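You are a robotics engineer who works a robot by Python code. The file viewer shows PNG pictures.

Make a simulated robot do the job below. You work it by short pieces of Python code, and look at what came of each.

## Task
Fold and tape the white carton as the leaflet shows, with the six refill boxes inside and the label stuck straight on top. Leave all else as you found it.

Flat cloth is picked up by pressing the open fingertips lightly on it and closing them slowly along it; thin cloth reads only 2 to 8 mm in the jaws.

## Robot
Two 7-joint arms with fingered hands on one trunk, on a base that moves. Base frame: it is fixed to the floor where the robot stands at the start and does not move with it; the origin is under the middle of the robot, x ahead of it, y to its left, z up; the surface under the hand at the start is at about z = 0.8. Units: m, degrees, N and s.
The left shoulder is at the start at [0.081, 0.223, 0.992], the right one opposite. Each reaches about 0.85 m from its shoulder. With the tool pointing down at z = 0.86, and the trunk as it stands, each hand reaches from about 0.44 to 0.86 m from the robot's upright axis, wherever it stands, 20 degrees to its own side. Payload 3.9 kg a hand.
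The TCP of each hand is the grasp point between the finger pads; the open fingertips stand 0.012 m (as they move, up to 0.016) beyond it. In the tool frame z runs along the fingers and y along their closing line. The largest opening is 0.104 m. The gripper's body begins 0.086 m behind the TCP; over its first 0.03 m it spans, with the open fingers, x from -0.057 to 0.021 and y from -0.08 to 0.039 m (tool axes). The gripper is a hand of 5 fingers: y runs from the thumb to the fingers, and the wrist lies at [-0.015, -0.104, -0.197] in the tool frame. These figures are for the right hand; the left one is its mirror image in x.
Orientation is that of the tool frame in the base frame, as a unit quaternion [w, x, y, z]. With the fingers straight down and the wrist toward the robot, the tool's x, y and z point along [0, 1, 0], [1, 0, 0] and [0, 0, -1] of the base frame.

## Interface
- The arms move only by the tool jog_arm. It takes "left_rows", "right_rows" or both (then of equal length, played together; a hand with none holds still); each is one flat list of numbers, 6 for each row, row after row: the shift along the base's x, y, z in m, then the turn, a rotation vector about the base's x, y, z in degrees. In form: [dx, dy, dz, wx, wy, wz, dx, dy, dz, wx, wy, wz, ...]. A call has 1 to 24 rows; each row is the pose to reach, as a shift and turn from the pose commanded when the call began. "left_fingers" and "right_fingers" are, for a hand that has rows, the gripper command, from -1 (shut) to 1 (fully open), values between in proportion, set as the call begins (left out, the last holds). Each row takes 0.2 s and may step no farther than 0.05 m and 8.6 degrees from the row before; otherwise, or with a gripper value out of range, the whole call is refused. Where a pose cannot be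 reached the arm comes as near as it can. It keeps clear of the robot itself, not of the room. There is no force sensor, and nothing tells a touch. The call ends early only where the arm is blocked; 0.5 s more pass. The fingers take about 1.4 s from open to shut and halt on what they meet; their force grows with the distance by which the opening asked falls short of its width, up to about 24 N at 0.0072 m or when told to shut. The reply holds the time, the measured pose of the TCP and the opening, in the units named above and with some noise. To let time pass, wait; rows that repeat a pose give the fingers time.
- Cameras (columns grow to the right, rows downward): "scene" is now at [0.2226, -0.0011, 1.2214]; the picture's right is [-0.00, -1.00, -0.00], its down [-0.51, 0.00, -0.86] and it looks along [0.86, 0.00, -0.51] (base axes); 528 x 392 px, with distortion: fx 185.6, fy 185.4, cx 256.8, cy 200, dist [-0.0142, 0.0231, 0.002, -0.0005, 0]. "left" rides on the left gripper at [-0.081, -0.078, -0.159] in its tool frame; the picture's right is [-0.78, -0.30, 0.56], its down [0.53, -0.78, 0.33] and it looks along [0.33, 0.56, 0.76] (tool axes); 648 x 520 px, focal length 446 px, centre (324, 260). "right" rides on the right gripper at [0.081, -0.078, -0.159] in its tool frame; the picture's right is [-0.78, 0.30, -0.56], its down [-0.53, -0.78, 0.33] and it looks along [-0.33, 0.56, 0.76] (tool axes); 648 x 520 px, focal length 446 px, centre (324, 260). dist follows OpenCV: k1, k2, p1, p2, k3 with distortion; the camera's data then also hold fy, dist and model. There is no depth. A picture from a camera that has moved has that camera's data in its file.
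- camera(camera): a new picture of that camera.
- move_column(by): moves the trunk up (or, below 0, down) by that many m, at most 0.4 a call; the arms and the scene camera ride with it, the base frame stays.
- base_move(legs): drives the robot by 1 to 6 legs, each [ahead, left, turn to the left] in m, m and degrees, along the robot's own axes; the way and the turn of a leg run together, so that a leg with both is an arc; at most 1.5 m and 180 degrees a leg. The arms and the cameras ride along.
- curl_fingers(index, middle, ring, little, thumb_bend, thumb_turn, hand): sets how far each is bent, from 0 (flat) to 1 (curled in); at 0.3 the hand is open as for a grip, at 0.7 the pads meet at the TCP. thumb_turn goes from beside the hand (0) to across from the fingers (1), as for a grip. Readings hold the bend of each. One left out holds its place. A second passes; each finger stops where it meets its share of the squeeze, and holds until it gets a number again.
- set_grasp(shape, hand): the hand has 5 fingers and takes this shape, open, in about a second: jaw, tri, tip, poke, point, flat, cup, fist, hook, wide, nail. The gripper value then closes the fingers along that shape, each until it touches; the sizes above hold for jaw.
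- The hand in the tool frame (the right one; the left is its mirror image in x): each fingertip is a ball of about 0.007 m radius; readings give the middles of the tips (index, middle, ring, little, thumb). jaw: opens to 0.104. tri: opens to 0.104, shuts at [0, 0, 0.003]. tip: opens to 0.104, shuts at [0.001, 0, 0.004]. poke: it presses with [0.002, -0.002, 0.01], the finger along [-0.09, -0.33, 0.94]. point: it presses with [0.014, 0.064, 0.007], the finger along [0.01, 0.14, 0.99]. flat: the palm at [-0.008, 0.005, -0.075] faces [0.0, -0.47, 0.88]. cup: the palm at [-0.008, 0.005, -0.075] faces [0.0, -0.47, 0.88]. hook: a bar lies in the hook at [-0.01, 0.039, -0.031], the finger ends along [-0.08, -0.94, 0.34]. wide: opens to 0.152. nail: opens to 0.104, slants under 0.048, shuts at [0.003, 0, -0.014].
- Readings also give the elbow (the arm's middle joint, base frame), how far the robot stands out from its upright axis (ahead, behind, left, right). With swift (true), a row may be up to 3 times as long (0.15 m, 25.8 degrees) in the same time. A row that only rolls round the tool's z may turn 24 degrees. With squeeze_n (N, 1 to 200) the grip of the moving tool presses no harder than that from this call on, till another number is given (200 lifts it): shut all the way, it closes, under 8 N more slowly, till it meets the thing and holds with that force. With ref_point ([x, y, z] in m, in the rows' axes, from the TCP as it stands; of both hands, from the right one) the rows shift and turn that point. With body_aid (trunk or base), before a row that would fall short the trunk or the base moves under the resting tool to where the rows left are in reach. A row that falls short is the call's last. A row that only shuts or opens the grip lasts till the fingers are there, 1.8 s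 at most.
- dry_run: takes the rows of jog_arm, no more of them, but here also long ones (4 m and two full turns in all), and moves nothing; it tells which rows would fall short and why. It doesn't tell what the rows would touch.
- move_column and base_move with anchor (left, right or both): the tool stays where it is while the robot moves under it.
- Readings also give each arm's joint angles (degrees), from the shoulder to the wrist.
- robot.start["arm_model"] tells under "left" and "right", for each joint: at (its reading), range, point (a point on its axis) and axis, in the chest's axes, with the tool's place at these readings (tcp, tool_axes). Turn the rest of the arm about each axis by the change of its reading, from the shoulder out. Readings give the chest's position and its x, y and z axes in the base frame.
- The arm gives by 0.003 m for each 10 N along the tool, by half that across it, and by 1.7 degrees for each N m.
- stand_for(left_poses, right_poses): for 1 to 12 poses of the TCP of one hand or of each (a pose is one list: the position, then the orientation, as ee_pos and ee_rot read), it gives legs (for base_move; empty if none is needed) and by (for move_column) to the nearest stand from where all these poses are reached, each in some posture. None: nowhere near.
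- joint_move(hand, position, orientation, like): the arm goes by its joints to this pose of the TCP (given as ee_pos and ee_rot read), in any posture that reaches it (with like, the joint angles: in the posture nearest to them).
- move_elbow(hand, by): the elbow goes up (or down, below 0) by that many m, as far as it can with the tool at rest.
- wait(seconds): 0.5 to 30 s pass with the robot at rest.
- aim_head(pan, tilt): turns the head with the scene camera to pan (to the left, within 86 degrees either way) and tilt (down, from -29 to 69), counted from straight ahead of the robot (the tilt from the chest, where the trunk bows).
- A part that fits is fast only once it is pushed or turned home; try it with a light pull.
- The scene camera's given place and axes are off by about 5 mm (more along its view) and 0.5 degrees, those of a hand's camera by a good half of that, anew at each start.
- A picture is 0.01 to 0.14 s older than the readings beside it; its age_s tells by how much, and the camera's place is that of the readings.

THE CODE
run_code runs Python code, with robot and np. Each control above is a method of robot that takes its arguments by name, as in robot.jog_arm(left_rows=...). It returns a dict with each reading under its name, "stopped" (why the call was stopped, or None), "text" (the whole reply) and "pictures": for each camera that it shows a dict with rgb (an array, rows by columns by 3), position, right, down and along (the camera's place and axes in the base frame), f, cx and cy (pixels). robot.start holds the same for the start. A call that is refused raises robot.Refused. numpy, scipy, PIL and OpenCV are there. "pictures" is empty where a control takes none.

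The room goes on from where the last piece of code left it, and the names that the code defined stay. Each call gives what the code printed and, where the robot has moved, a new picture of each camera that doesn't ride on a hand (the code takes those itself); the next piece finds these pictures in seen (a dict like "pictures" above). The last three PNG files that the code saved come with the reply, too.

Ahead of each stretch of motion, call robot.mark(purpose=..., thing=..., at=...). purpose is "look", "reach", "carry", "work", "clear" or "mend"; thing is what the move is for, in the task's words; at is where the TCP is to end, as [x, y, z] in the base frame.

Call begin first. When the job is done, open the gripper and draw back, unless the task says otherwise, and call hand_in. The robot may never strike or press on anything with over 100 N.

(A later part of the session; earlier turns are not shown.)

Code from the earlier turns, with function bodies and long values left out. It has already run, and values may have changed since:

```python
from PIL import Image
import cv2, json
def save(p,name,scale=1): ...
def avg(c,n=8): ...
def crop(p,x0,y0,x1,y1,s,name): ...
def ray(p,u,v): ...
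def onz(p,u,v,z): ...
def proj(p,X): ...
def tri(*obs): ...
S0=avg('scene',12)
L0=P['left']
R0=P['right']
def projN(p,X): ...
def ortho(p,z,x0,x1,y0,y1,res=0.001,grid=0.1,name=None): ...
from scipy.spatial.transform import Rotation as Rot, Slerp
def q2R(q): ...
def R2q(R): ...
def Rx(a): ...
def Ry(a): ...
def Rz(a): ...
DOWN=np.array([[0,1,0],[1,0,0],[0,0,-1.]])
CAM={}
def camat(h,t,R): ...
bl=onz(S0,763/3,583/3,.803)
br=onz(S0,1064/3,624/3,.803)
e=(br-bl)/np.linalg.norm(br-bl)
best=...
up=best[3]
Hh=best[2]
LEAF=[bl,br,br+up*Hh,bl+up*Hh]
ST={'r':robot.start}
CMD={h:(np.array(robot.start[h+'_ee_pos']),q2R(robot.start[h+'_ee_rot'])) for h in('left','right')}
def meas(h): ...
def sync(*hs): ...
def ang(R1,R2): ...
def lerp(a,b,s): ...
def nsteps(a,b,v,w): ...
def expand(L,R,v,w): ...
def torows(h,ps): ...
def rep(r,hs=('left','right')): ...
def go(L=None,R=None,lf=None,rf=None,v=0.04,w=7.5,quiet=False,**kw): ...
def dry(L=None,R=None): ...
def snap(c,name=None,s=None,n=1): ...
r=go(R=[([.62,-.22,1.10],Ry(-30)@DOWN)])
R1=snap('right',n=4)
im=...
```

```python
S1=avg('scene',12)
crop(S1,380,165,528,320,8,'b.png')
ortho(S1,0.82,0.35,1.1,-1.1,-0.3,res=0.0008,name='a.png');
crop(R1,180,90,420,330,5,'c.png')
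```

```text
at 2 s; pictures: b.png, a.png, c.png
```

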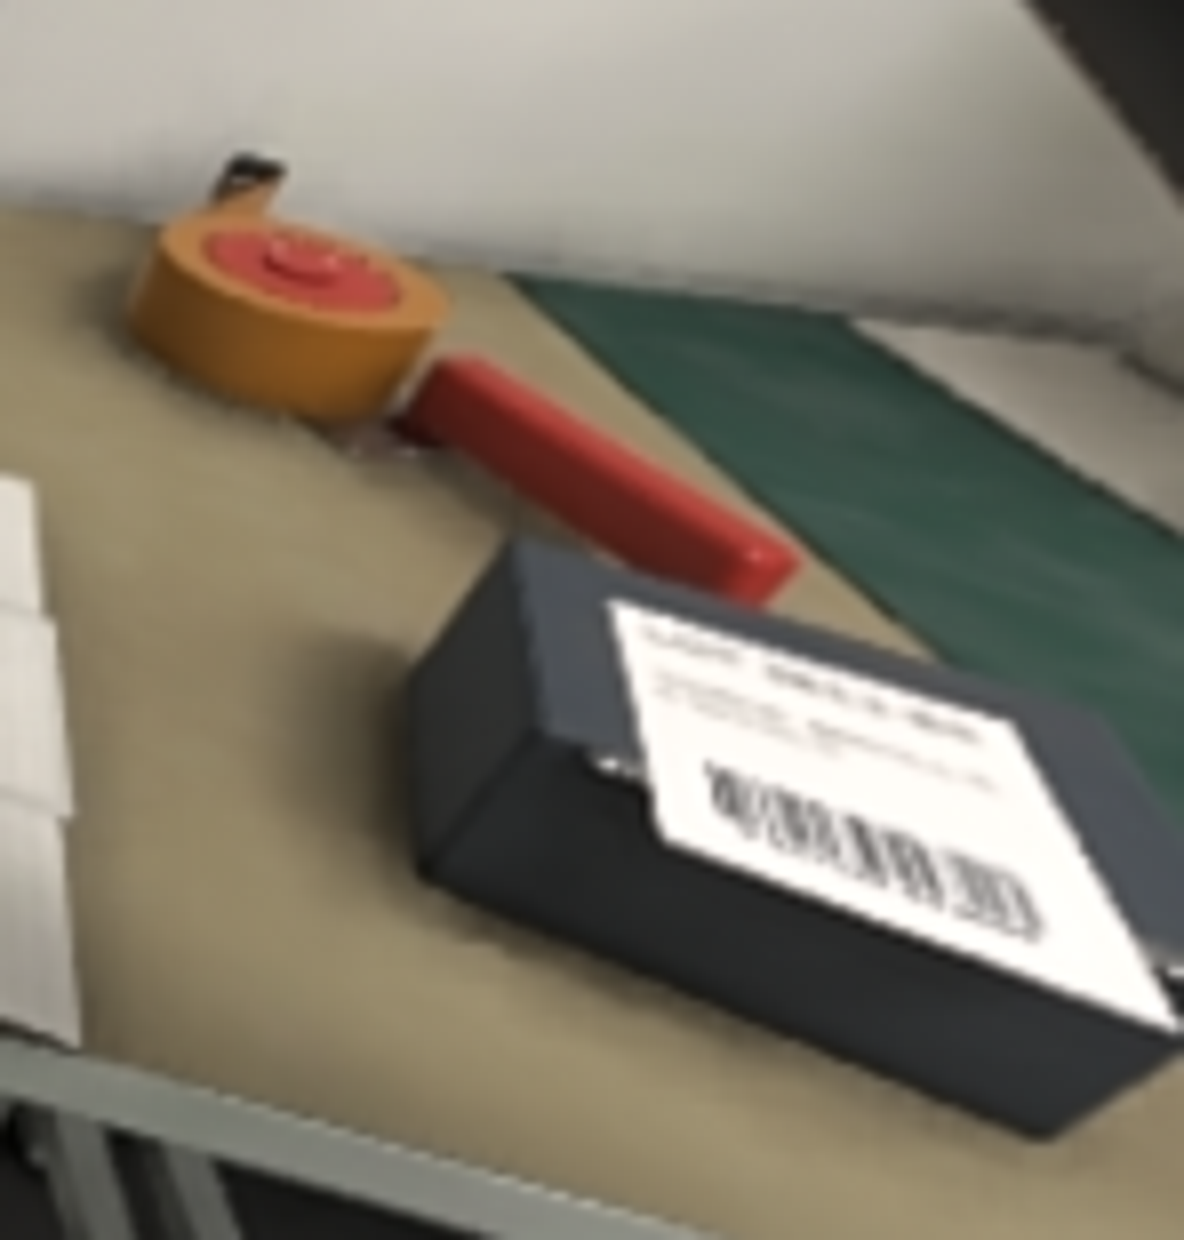

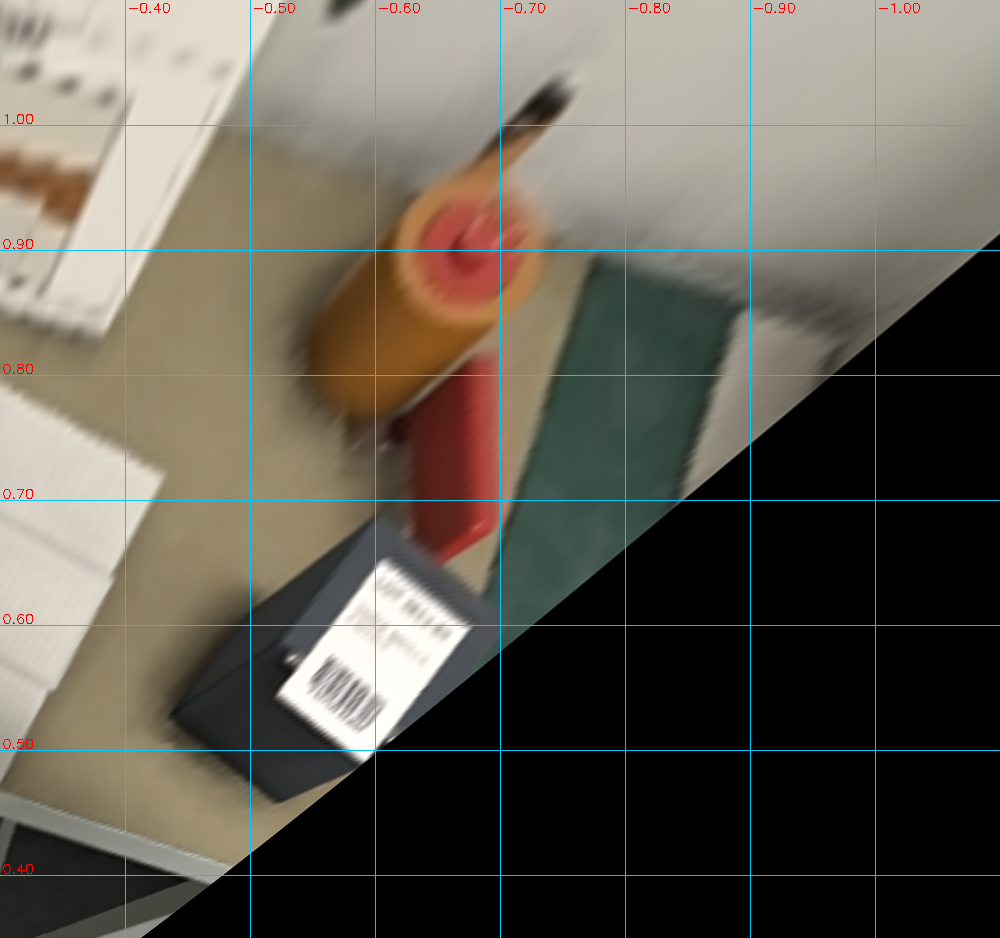

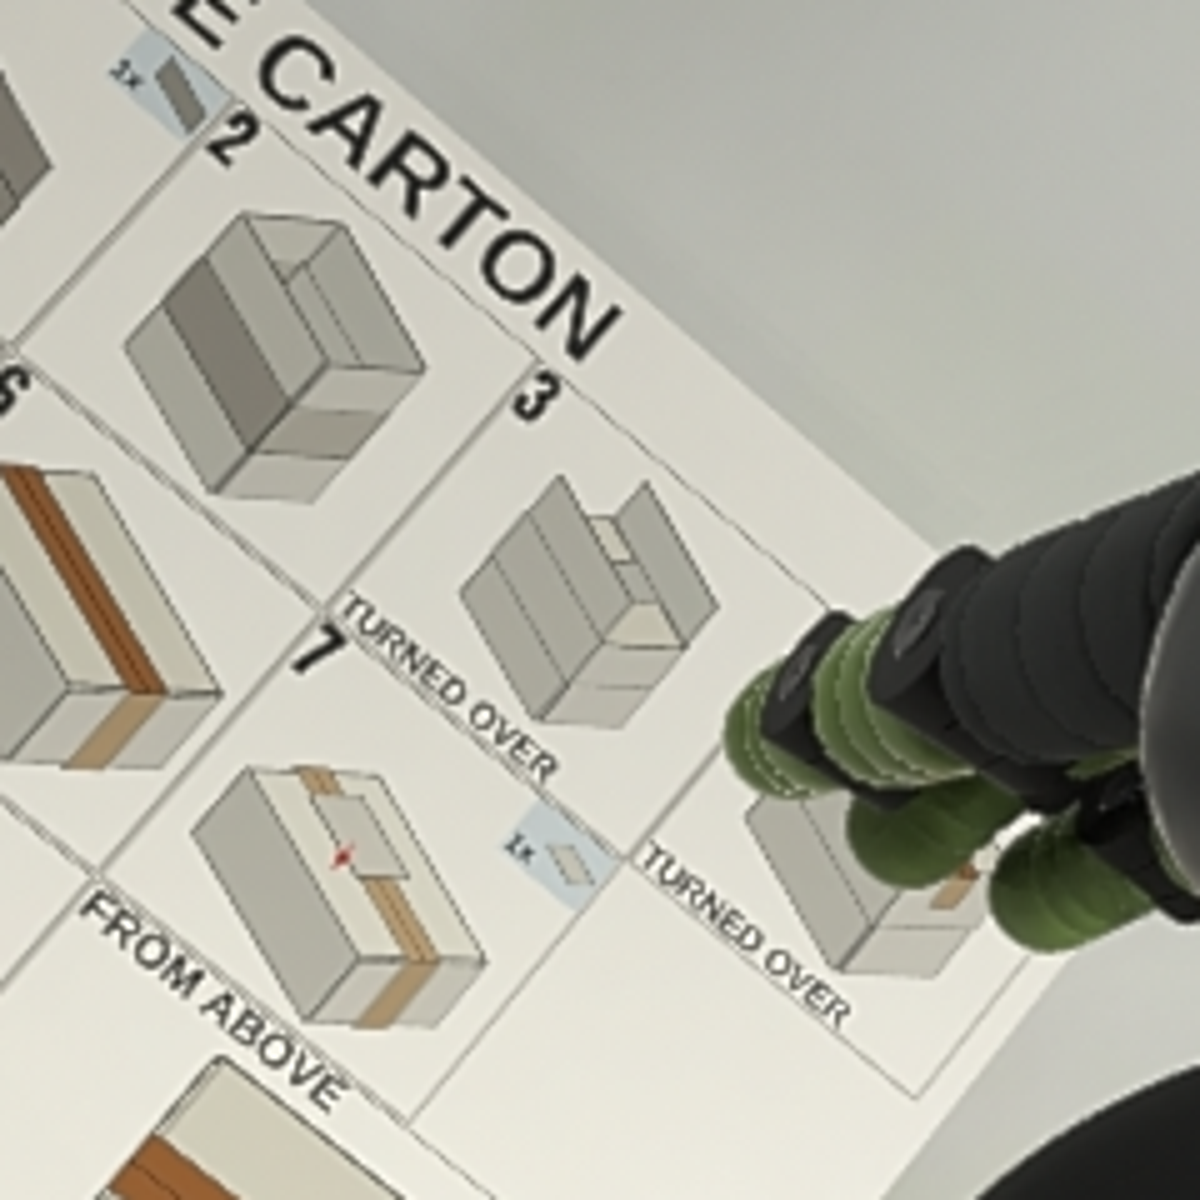

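```python
a=ortho(R0,0.807,0.45,1.0,-0.5,0.15,res=0.0005,grid=0.05,name='a.png')
b=ortho(L0,0.807,0.5,1.1,-0.25,0.45,res=0.0005,grid=0.05,name='b.png')
z=.807
pts={'nr':(342,920),'r1':(551,752),'r2':(708,613),'slotN':(159,160),'slotF':(382,119),'farR':(537,99),'farL':(520,92)}
W={k:onz(R0,u/2,v/2,z) for k,(u,v) in pts.items()}
ptsL={'nl':(820,472),'l1':(820,313),'l2':(827,163),'fl':(836,37),'slotN':(1234,203),'nearL':(1254,402),'nearR':(1274,406)}
WL={k:onz(L0,u/2,v/2,z) for k,(u,v) in ptsL.items()}
print(W);print(WL)
d=lambda a,b:round(float(np.linalg.norm(a-b)),4)
print('flap',d(W['nr'],W['r1']),d(WL['nl'],WL['l1']),d(WL['l2'],WL['fl']),'H',d(W['r1'],W['r2']),d(W['slotN'],W['slotF']),d(WL['l1'],WL['l2']),'L',d(W['r1'],W['slotN']),d(W['r2'],W['slotF']),'W',d(WL['l1'],WL['slotN']))
```

```text
{'nr': array([ 0.4812, -0.3079,  0.807 ]), 'r1': array([ 0.5598, -0.3532,  0.807 ]), 'r2': array([ 0.6507, -0.4003,  0.807 ]), 'slotN': array([ 0.6829, -0.1221,  0.807 ]), 'slotF': array([ 0.7718, -0.1685,  0.807 ]), 'farR': array([ 0.8523, -0.2158,  0.807 ]), 'farL': array([ 0.8478, -0.2073,  0.807 ])}
{'nl': array([0.6847, 0.0754, 0.807 ]), 'l1': array([0.7656, 0.0365, 0.807 ]), 'l2': array([ 0.8504, -0.0088,  0.807 ]), 'fl': array([ 0.9293, -0.0532,  0.807 ]), 'slotN': array([ 0.6832, -0.1232,  0.807 ]), 'nearL': array([ 0.6053, -0.079 ,  0.807 ]), 'nearR': array([ 0.6001, -0.0828,  0.807 ])}
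flap 0.0907 0.0898 0.0906 H 0.1024 0.1002 0.0961 L 0.2618 0.2615 W 0.1797
at 2 s; pictures: a.png, b.png
```

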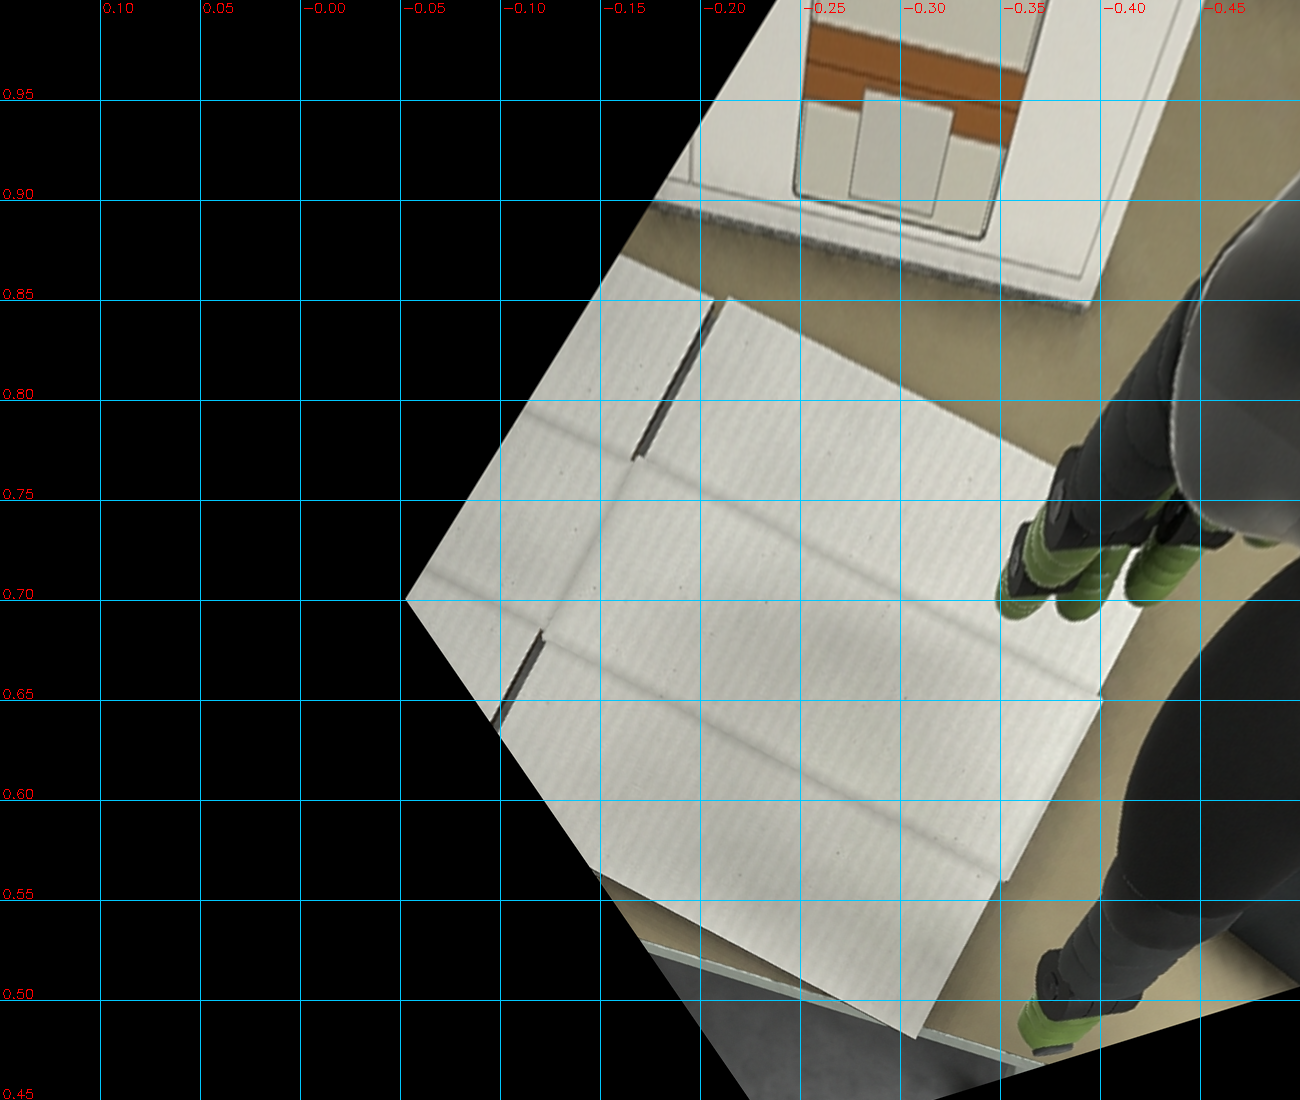

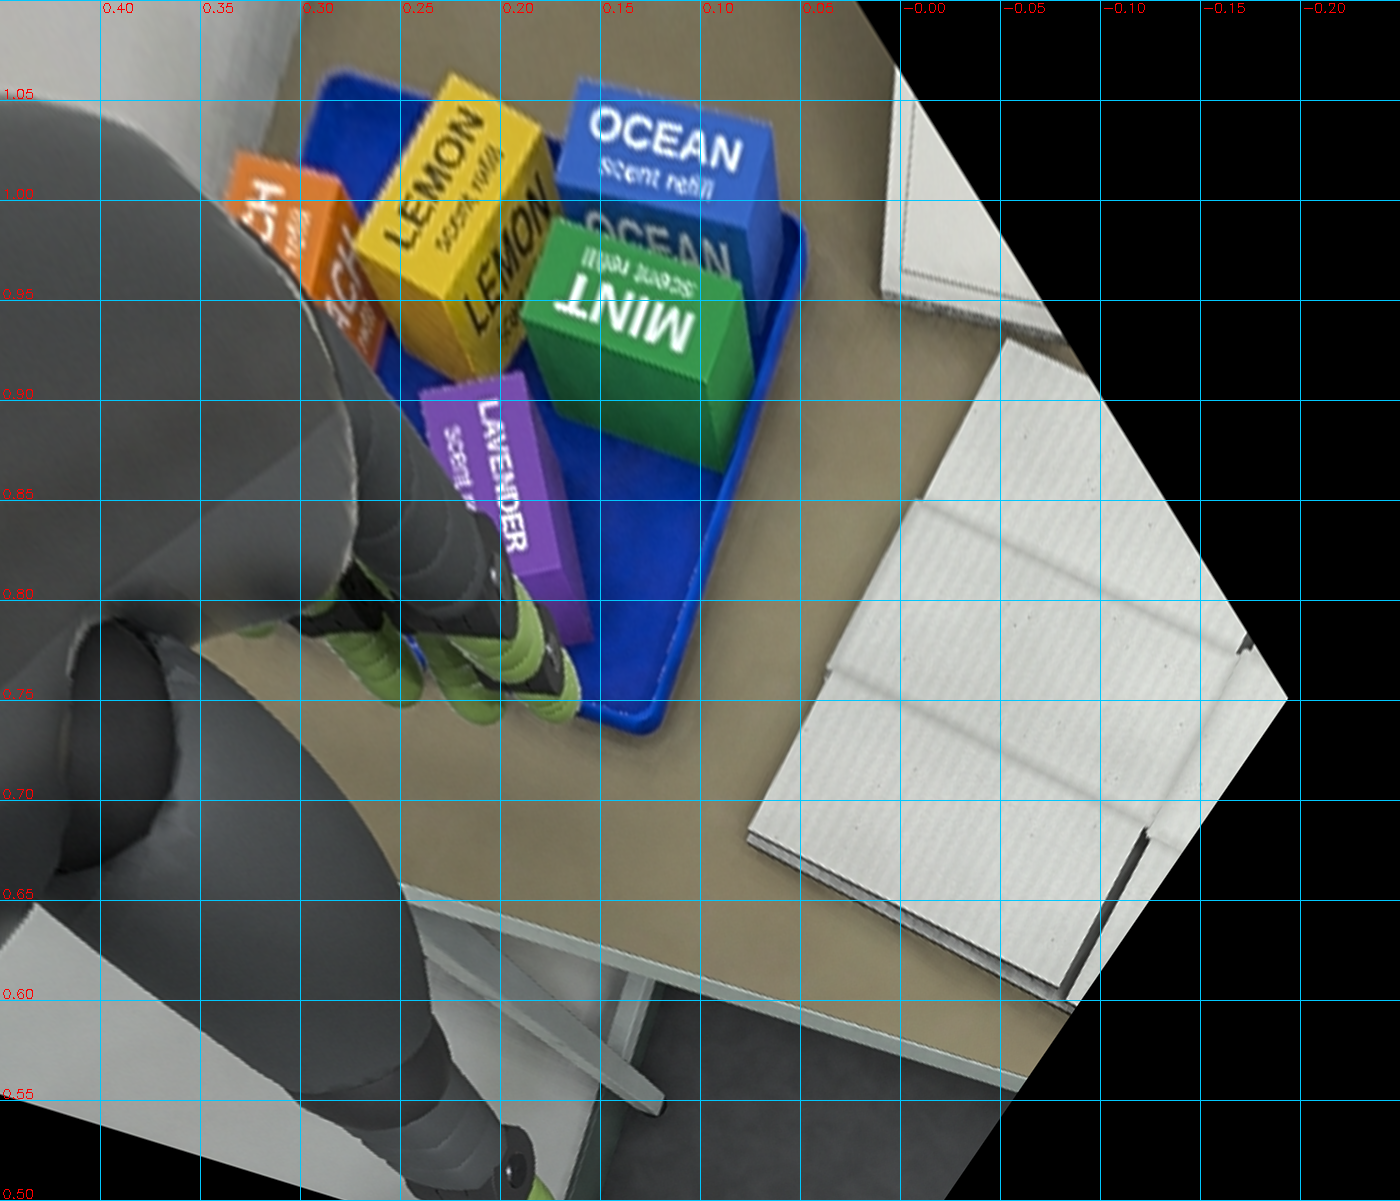

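```python
import os
print(os.cpu_count())
AM=robot.start['arm_model']
def rodr(a,th):
    K=np.array([[0,-a[2],a[1]],[a[2],0,-a[0]],[-a[1],a[0],0]]); return np.eye(3)+np.sin(th)*K+(1-np.cos(th))*K@K
MOD={h:dict(at=np.array(AM[h]['at']),rng=np.array(AM[h]['range']),pt=np.array(AM[h]['point']),ax=np.array(AM[h]['axis'])/np.linalg.norm(AM[h]['axis'],axis=1)[:,None],tcp=np.array(AM[h]['tcp']),R=np.array(AM[h]['tool_axes']).T) for h in AM}
def chest(r=None):
    r=r or ST['r']; return np.array(r['chest position']),np.array(r['chest axes']).T
def fk(h,q,ch):
    m=MOD[h]; R=ch[1].copy(); t=ch[0].copy(); pts=[];axs=[]
    for i in range(7):
        pts.append(t+R@m['pt'][i]); axs.append(R@m['ax'][i])
        Ri=rodr(m['ax'][i],np.radians(q[i]-m['at'][i])); t=t+R@(m['pt'][i]-Ri@m['pt'][i]); R=R@Ri
    return t+R@m['tcp'],R@m['R'],np.array(pts),np.array(axs)
def ik(h,t,R,q0,ch,it=60,mar=3,center=0.0):
    m=MOD[h]; q=np.array(q0,float); lo=m['rng'][:,0]+mar; hi=m['rng'][:,1]-mar
    for _ in range(it):
        p,Rc,pts,axs=fk(h,q,ch); e=np.r_[t-p,0.25*Rot.from_matrix(R@Rc.T).as_rotvec()]
        if np.linalg.norm(e)<3e-4 and (center==0 or _>15): break
        J=np.vstack([np.cross(axs,p-pts).T,0.25*axs.T]); free=np.ones(7,bool)
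        for k in range(3):
            Jf=J*free; Ji=Jf.T@np.linalg.inv(Jf@Jf.T+1e-4*np.eye(6)); dq=np.degrees(Ji@e)
            if center:
                s=(q-(lo+hi)/2)/((hi-lo)/2); dq+=(np.eye(7)-Ji@Jf)@(-center*s**5*free)
            bad=((q<=lo)&(dq<0))|((q>=hi)&(dq>0))
            if not (bad&free).any(): break
            free&=~bad
        dq*=min(1,15/max(1e-9,abs(dq).max())); q=np.clip(q+dq*free,lo,hi)
    p,Rc,pts,axs=fk(h,q,ch)
    return q,np.linalg.norm(t-p),ang(R,Rc),pts
r=ST['r']
for h in('left','right'):
    p,R,pts,axs=fk(h,r[h+'_joint angles'],chest()); print(p,meas(h)[0],ang(R,meas(h)[1])); print(pts); print('wrist in tool',R.T@(pts[5]-p),R.T@axs[6])
TH=-17.2; RT=Rz(TH)
def T2W(x,y=None,z=None):
    return RT@(np.array(x,float) if y is None else np.array([x,y,z],float))
def W2T(p): return RT.T@np.array(p,float)
for k,v in {**W,**{'L'+k:v for k,v in WL.items()}}.items(): print(k,W2T(v))
print([W2T(x) for x in LEAF])
```

```text
2
[0.5286 0.089  1.0141] [0.5318 0.0883 1.0118] 0.20137058021496104
[[0.0811 0.1536 0.9901]
 [0.0811 0.2231 0.99  ]
 [0.1659 0.2694 1.0082]
 [0.3699 0.3617 1.0614]
 [0.3996 0.2831 1.1135]
 [0.424  0.1039 1.2113]
 [0.4572 0.1039 1.1674]]
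wrist in tool [ 0.015  -0.1045 -0.1973] [-0.     -0.6018 -0.7985]
[ 0.6125 -0.2198  1.1039] [ 0.617  -0.2188  1.1014] 0.1916652052309997
[[ 0.0811 -0.1535  0.9902]
 [ 0.0812 -0.223   0.9902]
 [ 0.1545 -0.2884  0.9913]
 [ 0.3347 -0.4305  1.0084]
 [ 0.3745 -0.3746  1.0795]
 [ 0.4231 -0.2344  1.222 ]
 [ 0.4737 -0.2345  1.2006]]
wrist in tool [-0.0149 -0.1045 -0.1973] [0.0001 0.6017 0.7987]
nr [ 0.5507 -0.1518  0.807 ]
r1 [ 0.6392 -0.1718  0.807 ]
r2 [ 0.74  -0.19   0.807]
slotN [0.6885 0.0853 0.807 ]
slotF [0.7871 0.0672 0.807 ]
farR [0.878  0.0459 0.807 ]
farL [0.8712 0.0526 0.807 ]
Lnl [0.6318 0.2744 0.807 ]
Ll1 [0.7206 0.2613 0.807 ]
Ll2 [0.8149 0.2431 0.807 ]
Lfl [0.9035 0.224  0.807 ]
LslotN [0.6891 0.0844 0.807 ]
LnearL [0.6016 0.1036 0.807 ]
LnearR [0.5977 0.0984 0.807 ]
[array([0.9241, 0.2972, 0.803 ]), array([ 0.9367, -0.1307,  0.803 ]), array([ 1.1009, -0.1258,  1.0659]), array([1.0883, 0.302 , 1.0659])]
at 2 s; pictures: none, as the robot has not moved
```

```python
crop(S1,222,215,402,305,8,'a.png')
crop(L0,390,160,648,280,5,'b.png')
crop(R0,0,190,300,480,4,'c.png')
```

```text
at 2 s; pictures: a.png, b.png, c.png
```

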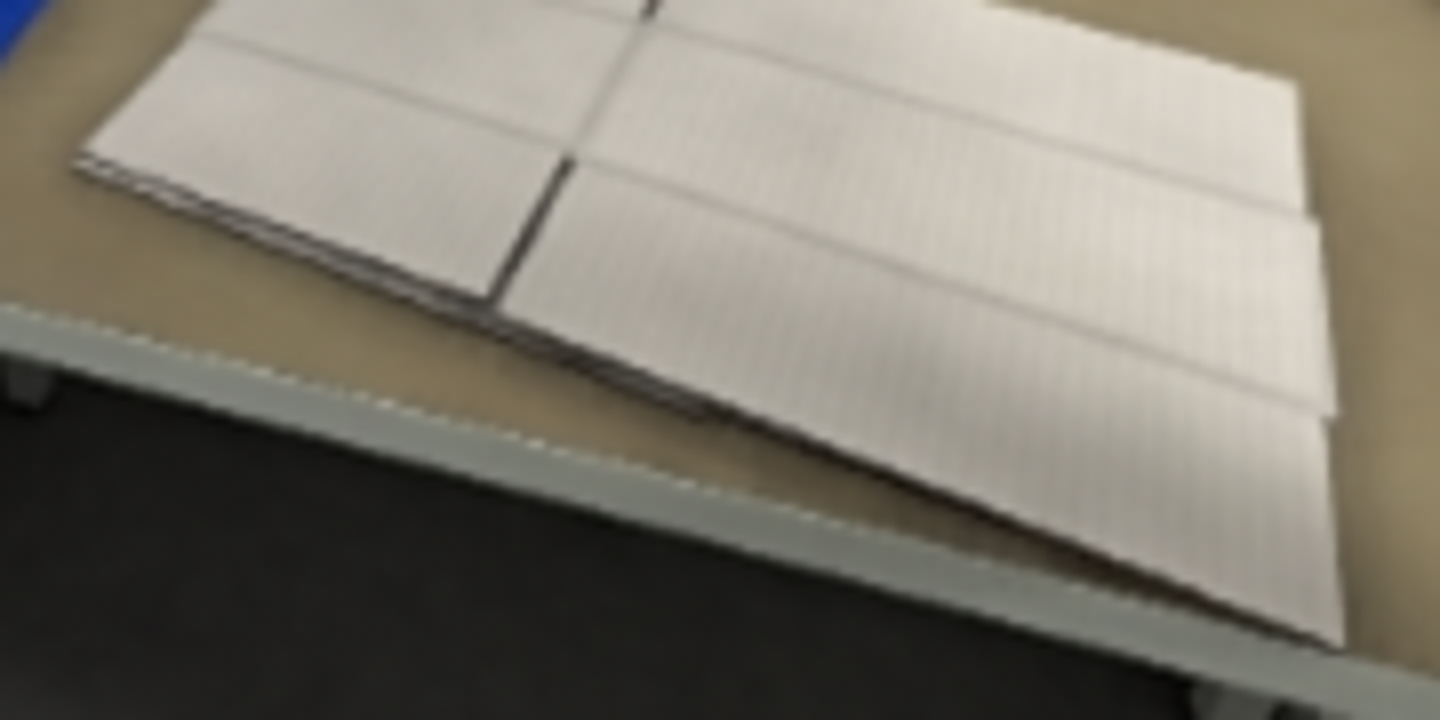

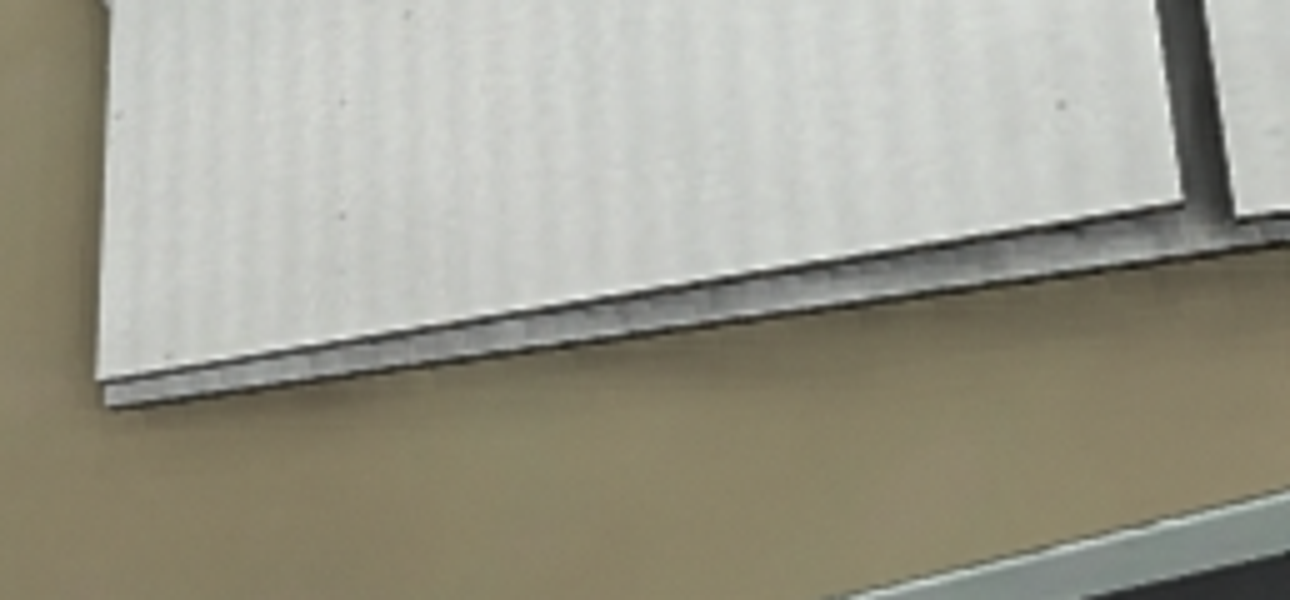

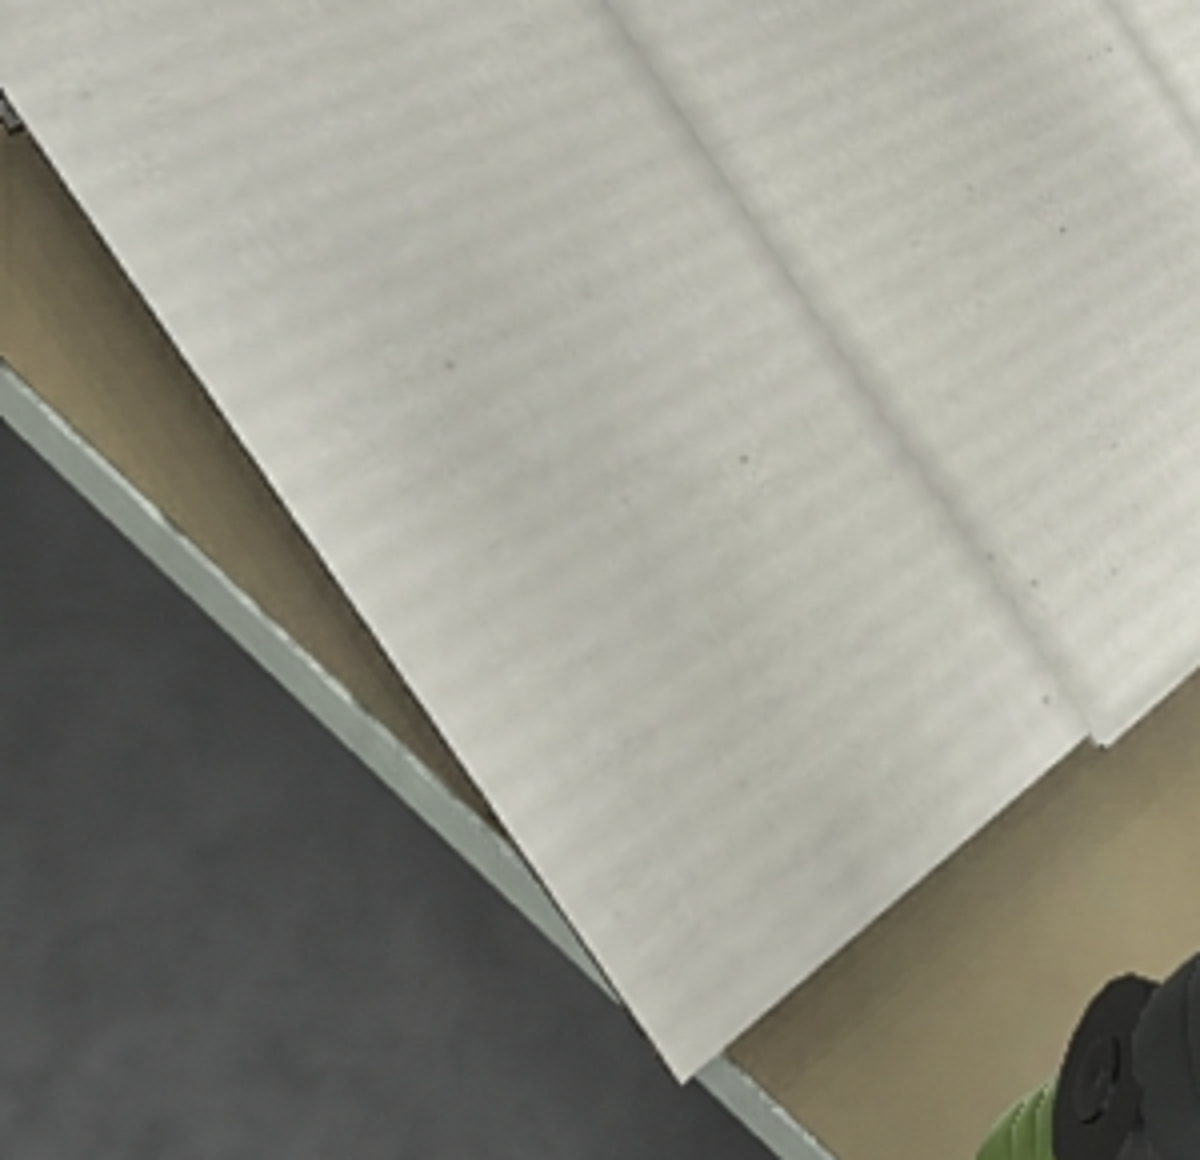

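```python
def base_to(xt,yt,hd=TH,**kw):
    x,y,h=ST['r']['robot x, y, heading']; tg=T2W(xt,yt,0)[:2]; dh=hd-h
    d=(Rz(-(h+dh/2))@np.r_[tg-[x,y],0])[:2]
    if abs(dh)>0.5: d=d*np.radians(dh/2)/np.sin(np.radians(dh/2))
    r=robot.base_move(legs=[[float(d[0]),float(d[1]),float(dh)]],**kw); ST['r']=r; sync()
    x,y,h=r['robot x, y, heading']; print('base T',W2T([x,y,0]),h,r['stopped']); return r
def column(by,**kw):
    r=robot.move_column(by=by,**kw); ST['r']=r; sync(); print('chest',W2T(r['chest position']),r['chest axes'][0],r['trunk travel left (down, up)'],r['stopped']); return r
robot.mark(purpose='reach',thing='white carton',at=list(T2W(.70,-.18,1.25)))
r=base_to(0.08,0.04)
S2=snap('scene',n=8);L2=snap('left');R2=snap('right')
r=column(0.17)
S3=snap('scene','a.png',n=8);L3=snap('left','b.png');R3=snap('right','c.png')
print(r['text'])
```

```text
base T [0.0747 0.0424 0.    ] -17.2 None
chest [0.0627 0.0419 1.1754] [0.9558, -0.2913, -0.0404] [-0.293, 0.099] None
t: 6.7
left_ee_pos: [0.6238, -0.054, 1.1804]
left_ee_rot: [-0.005, 0.804, 0.595, -0.002]
left_grip_width: 0.1036
left_shape: jaw
left_bend: [0.3, 0.3, 0.3, 0.3, 0.3, 0.97]
left_fingertips: [[-0.0063, 0.0579, 0.0026], [0.0103, 0.0591, 0.0048], [0.0283, 0.0599, -0.0001], [0.0428, 0.0574, -0.0193], [-0.0001, -0.0591, 0.0023]]
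left_joint angles: [109.0, 27.5, -75.9, 90.9, -107.6, 94.8, -119.6]
left_elbow: [0.4844, 0.2685, 1.2663]
right_ee_pos: [0.6143, -0.3732, 1.2697]
right_ee_rot: [0.208, 0.777, 0.574, 0.153]
right_grip_width: 0.1036
right_shape: jaw
right_bend: [0.3, 0.3, 0.3, 0.3, 0.3, 0.97]
right_fingertips: [[0.006, 0.0583, 0.0033], [-0.0109, 0.0589, 0.004], [-0.0283, 0.0587, -0.0001], [-0.0428, 0.0572, -0.0195], [-0.0005, -0.0591, 0.0013]]
right_joint angles: [101.8, 43.2, -63.7, 94.3, -130.7, 76.7, -133.7]
right_elbow: [0.2154, -0.4752, 1.2261]
trunk travel left (down, up): [-0.293, 0.099]
robot x, y, heading: [0.084, 0.0184, -17.2]
stands out: [0.68, 0.372, 0.428, 0.513]
chest position: [0.0723, 0.0215, 1.1754]
chest axes: [[0.9558, -0.2913, -0.0404], [0.2915, 0.9566, 0.0007], [0.0384, -0.0124, 0.9992]]
head pan, tilt: [0.0, 16.4]
at 7 s; pictures: scene, a.png, b.png, c.png
```

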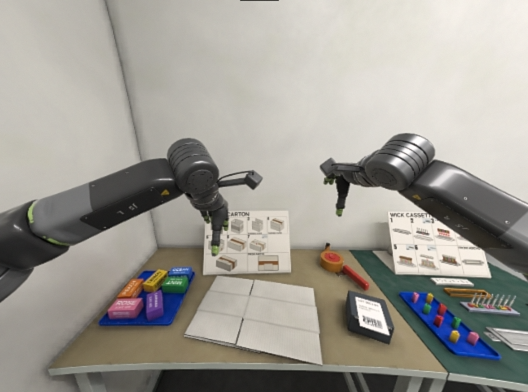

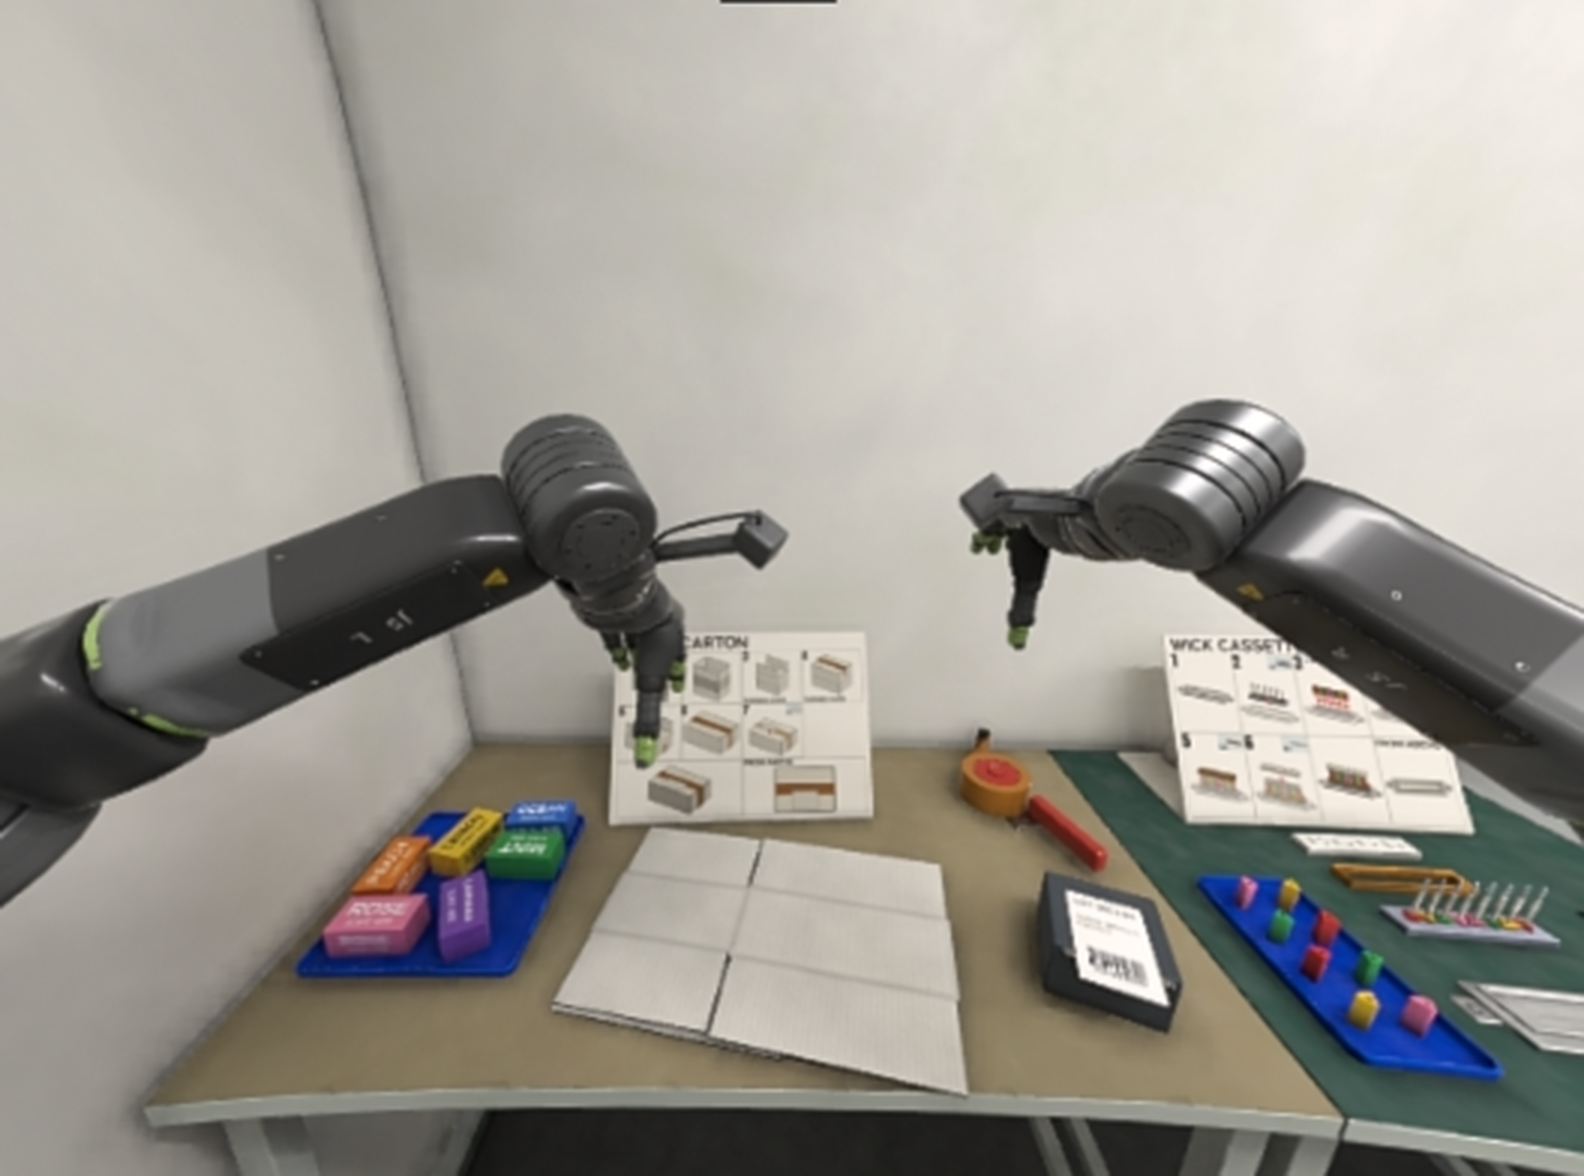

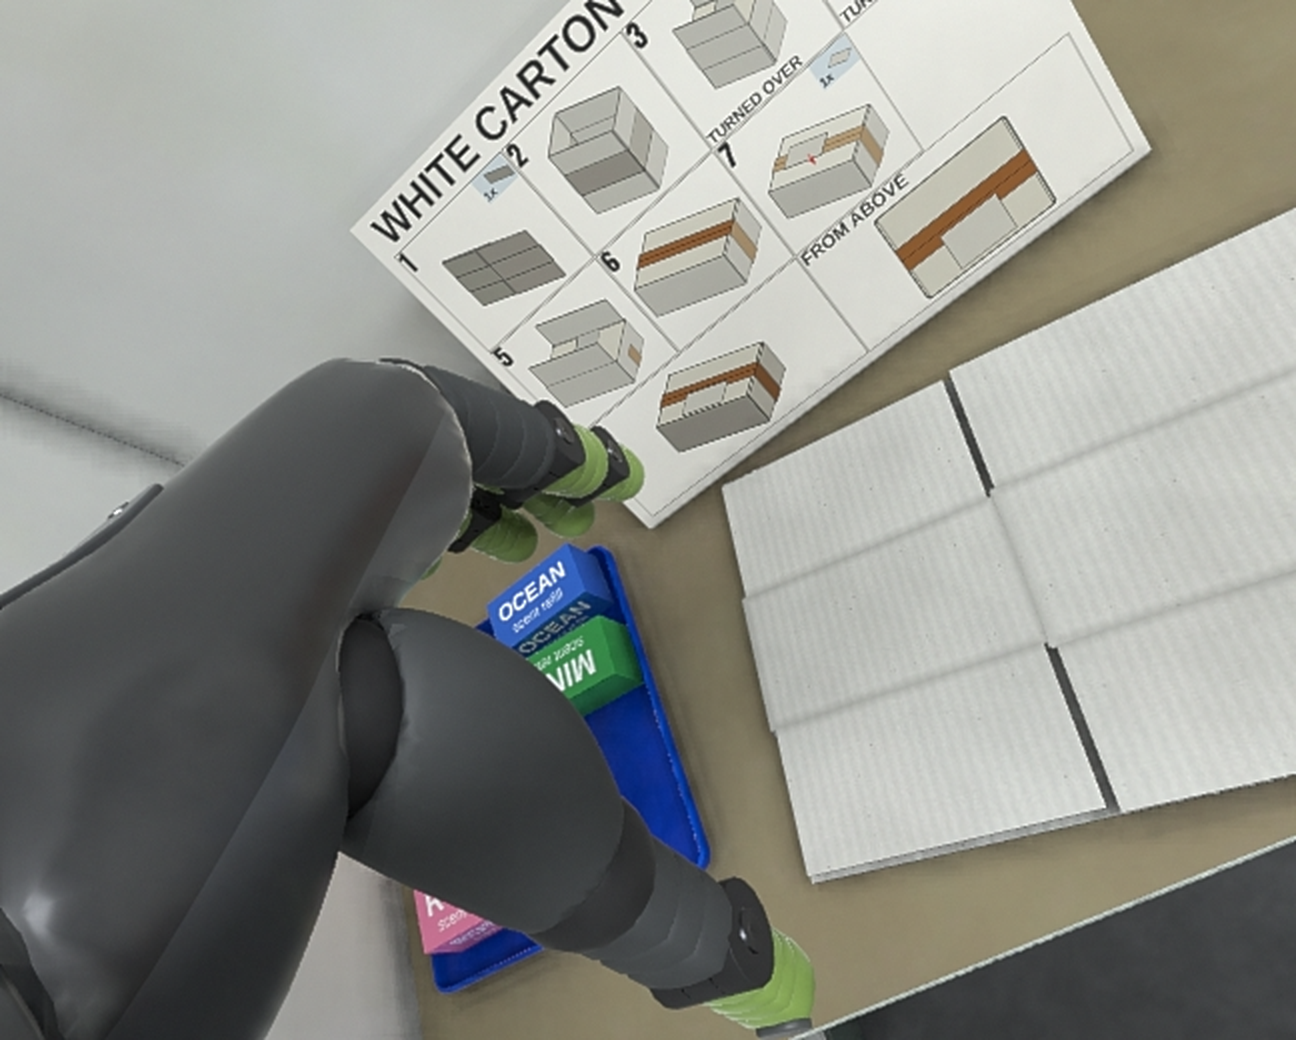

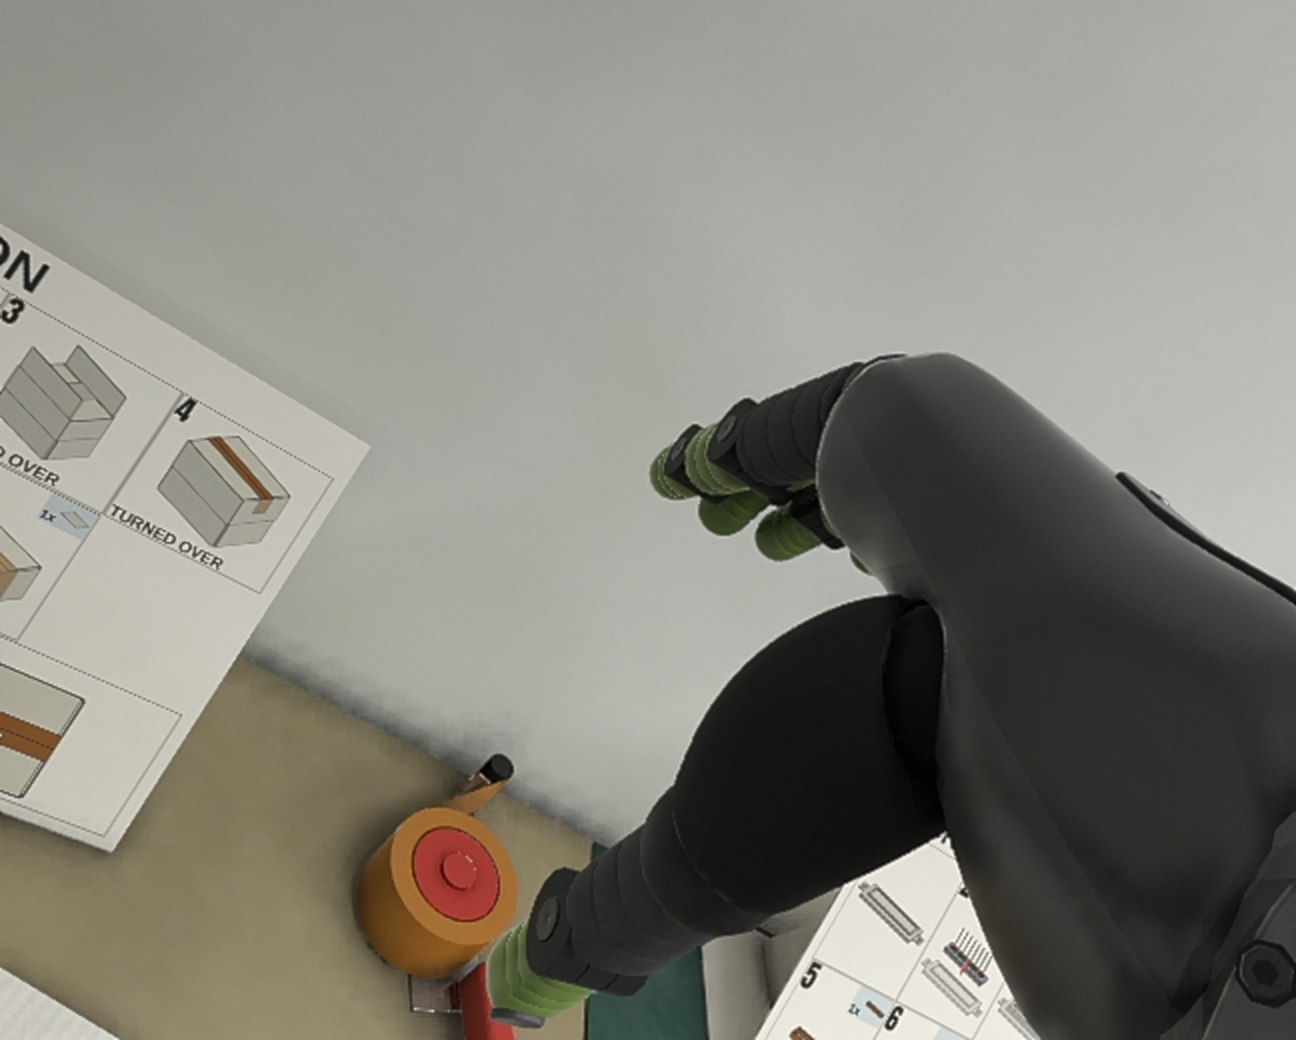

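```python
def toT(p):
    if p.get('T'): return p
    p=dict(p)
    for k in('position','right','down','along'): p[k]=RT.T@np.array(p[k])
    p['T']=True; return p
for n in ['S0','S1','S2','S3','L0','L2','L3','R0','R1','R2','R3']: globals()[n]=toT(globals()[n])
def meas(h): r=ST['r']; return RT.T@np.array(r[h+'_ee_pos']),RT.T@q2R(r[h+'_ee_rot'])
def chest(r=None):
    r=r or ST['r']; return RT.T@np.array(r['chest position']),RT.T@np.array(r['chest axes']).T
def torows(h,ps):
    t0,R0_=CMD[h]; rows=[]
    for t,R in ps: rows+=list(RT@(t-t0))+list(RT@np.degrees(Rot.from_matrix(R@R0_.T).as_rotvec()))
    return [float(round(x,5)) for x in rows]
def snap(c,name=None,s=None,n=1):
    p=toT(avg(c,n) if n>1 else robot.camera(camera=c)['pictures'][c])
    if name: save(p,name,s or (3 if c=='scene' else 2))
    return p
def mark(purpose,thing,at): robot.mark(purpose=purpose,thing=thing,at=[float(x) for x in RT@np.array(at,float)])
sync(); print(CMD)
def corner(p,u,v,w=3):
    g=cv2.cvtColor(p['rgb'],cv2.COLOR_RGB2GRAY).astype(np.float32)
    c=np.array([[[u,v]]],np.float32); cv2.cornerSubPix(g,c,(w,w),(-1,-1),(3,30,0.01)); return c[0,0]
print('slotN',tri((L0,617,101.5),(R0,79,79),(L3,1048/2,645/2)))
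print('slotF',tri((R0,191,59.5),(L3,990/2,495/2)))
print('nl',tri((L0,410,236),(L3,811/2,875/2)))
print('fl',tri((L0,418,18.5),(L3,723/2,487/2)))
print('leaf bl',tri((L0,737/2,92/2),(L3,652/2,528/2)))
print('leaf br',tri((R0,395,160),(L3,1151/2,150/2),(R3,110/2,851/2)))
print('tray',tri((L0,700/2,458/2),(L3,705/2,862/2)))
print('roller top',tri((R0,1146/2,432/2),(R3,497/2,767/2)))
save(L2,'a.png',2);save(R2,'b.png',2);save(S2,'c.png',3)
```

```text
{'left': (array([0.6119, 0.1329, 1.1804]), array([[-0.0036,  0.9999, -0.0104],
       [ 1.    ,  0.0036,  0.0027],
       [ 0.0027, -0.0104, -0.9999]])), 'right': (array([ 0.6972, -0.1749,  1.2697]), array([[-0.0016,  0.8666,  0.4989],
       [ 1.    ,  0.0019, -0.0001],
       [-0.001 ,  0.4989, -0.8666]]))}
slotN (array([0.6868, 0.0844, 0.81  ]), [0.0005, 0.0001, 0.0006])
slotF (array([0.7828, 0.0653, 0.8113]), [0.0002, 0.0002])
nl (array([0.6328, 0.2735, 0.8039]), [0.002, 0.002])
fl (array([0.9031, 0.2223, 0.8064]), [0.0018, 0.0018])
leaf bl (array([0.9118, 0.2902, 0.8018]), [0.0014, 0.0014])
leaf br (array([ 0.9319, -0.1279,  0.8045]), [0.0016, 0.002, 0.0006])
tray (array([0.6691, 0.3429, 0.7964]), [0.0015, 0.0015])
roller top (array([ 1.1055, -0.3587,  0.8507]), [0.0007, 0.0007])
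at 7 s; pictures: a.png, b.png, c.png
```

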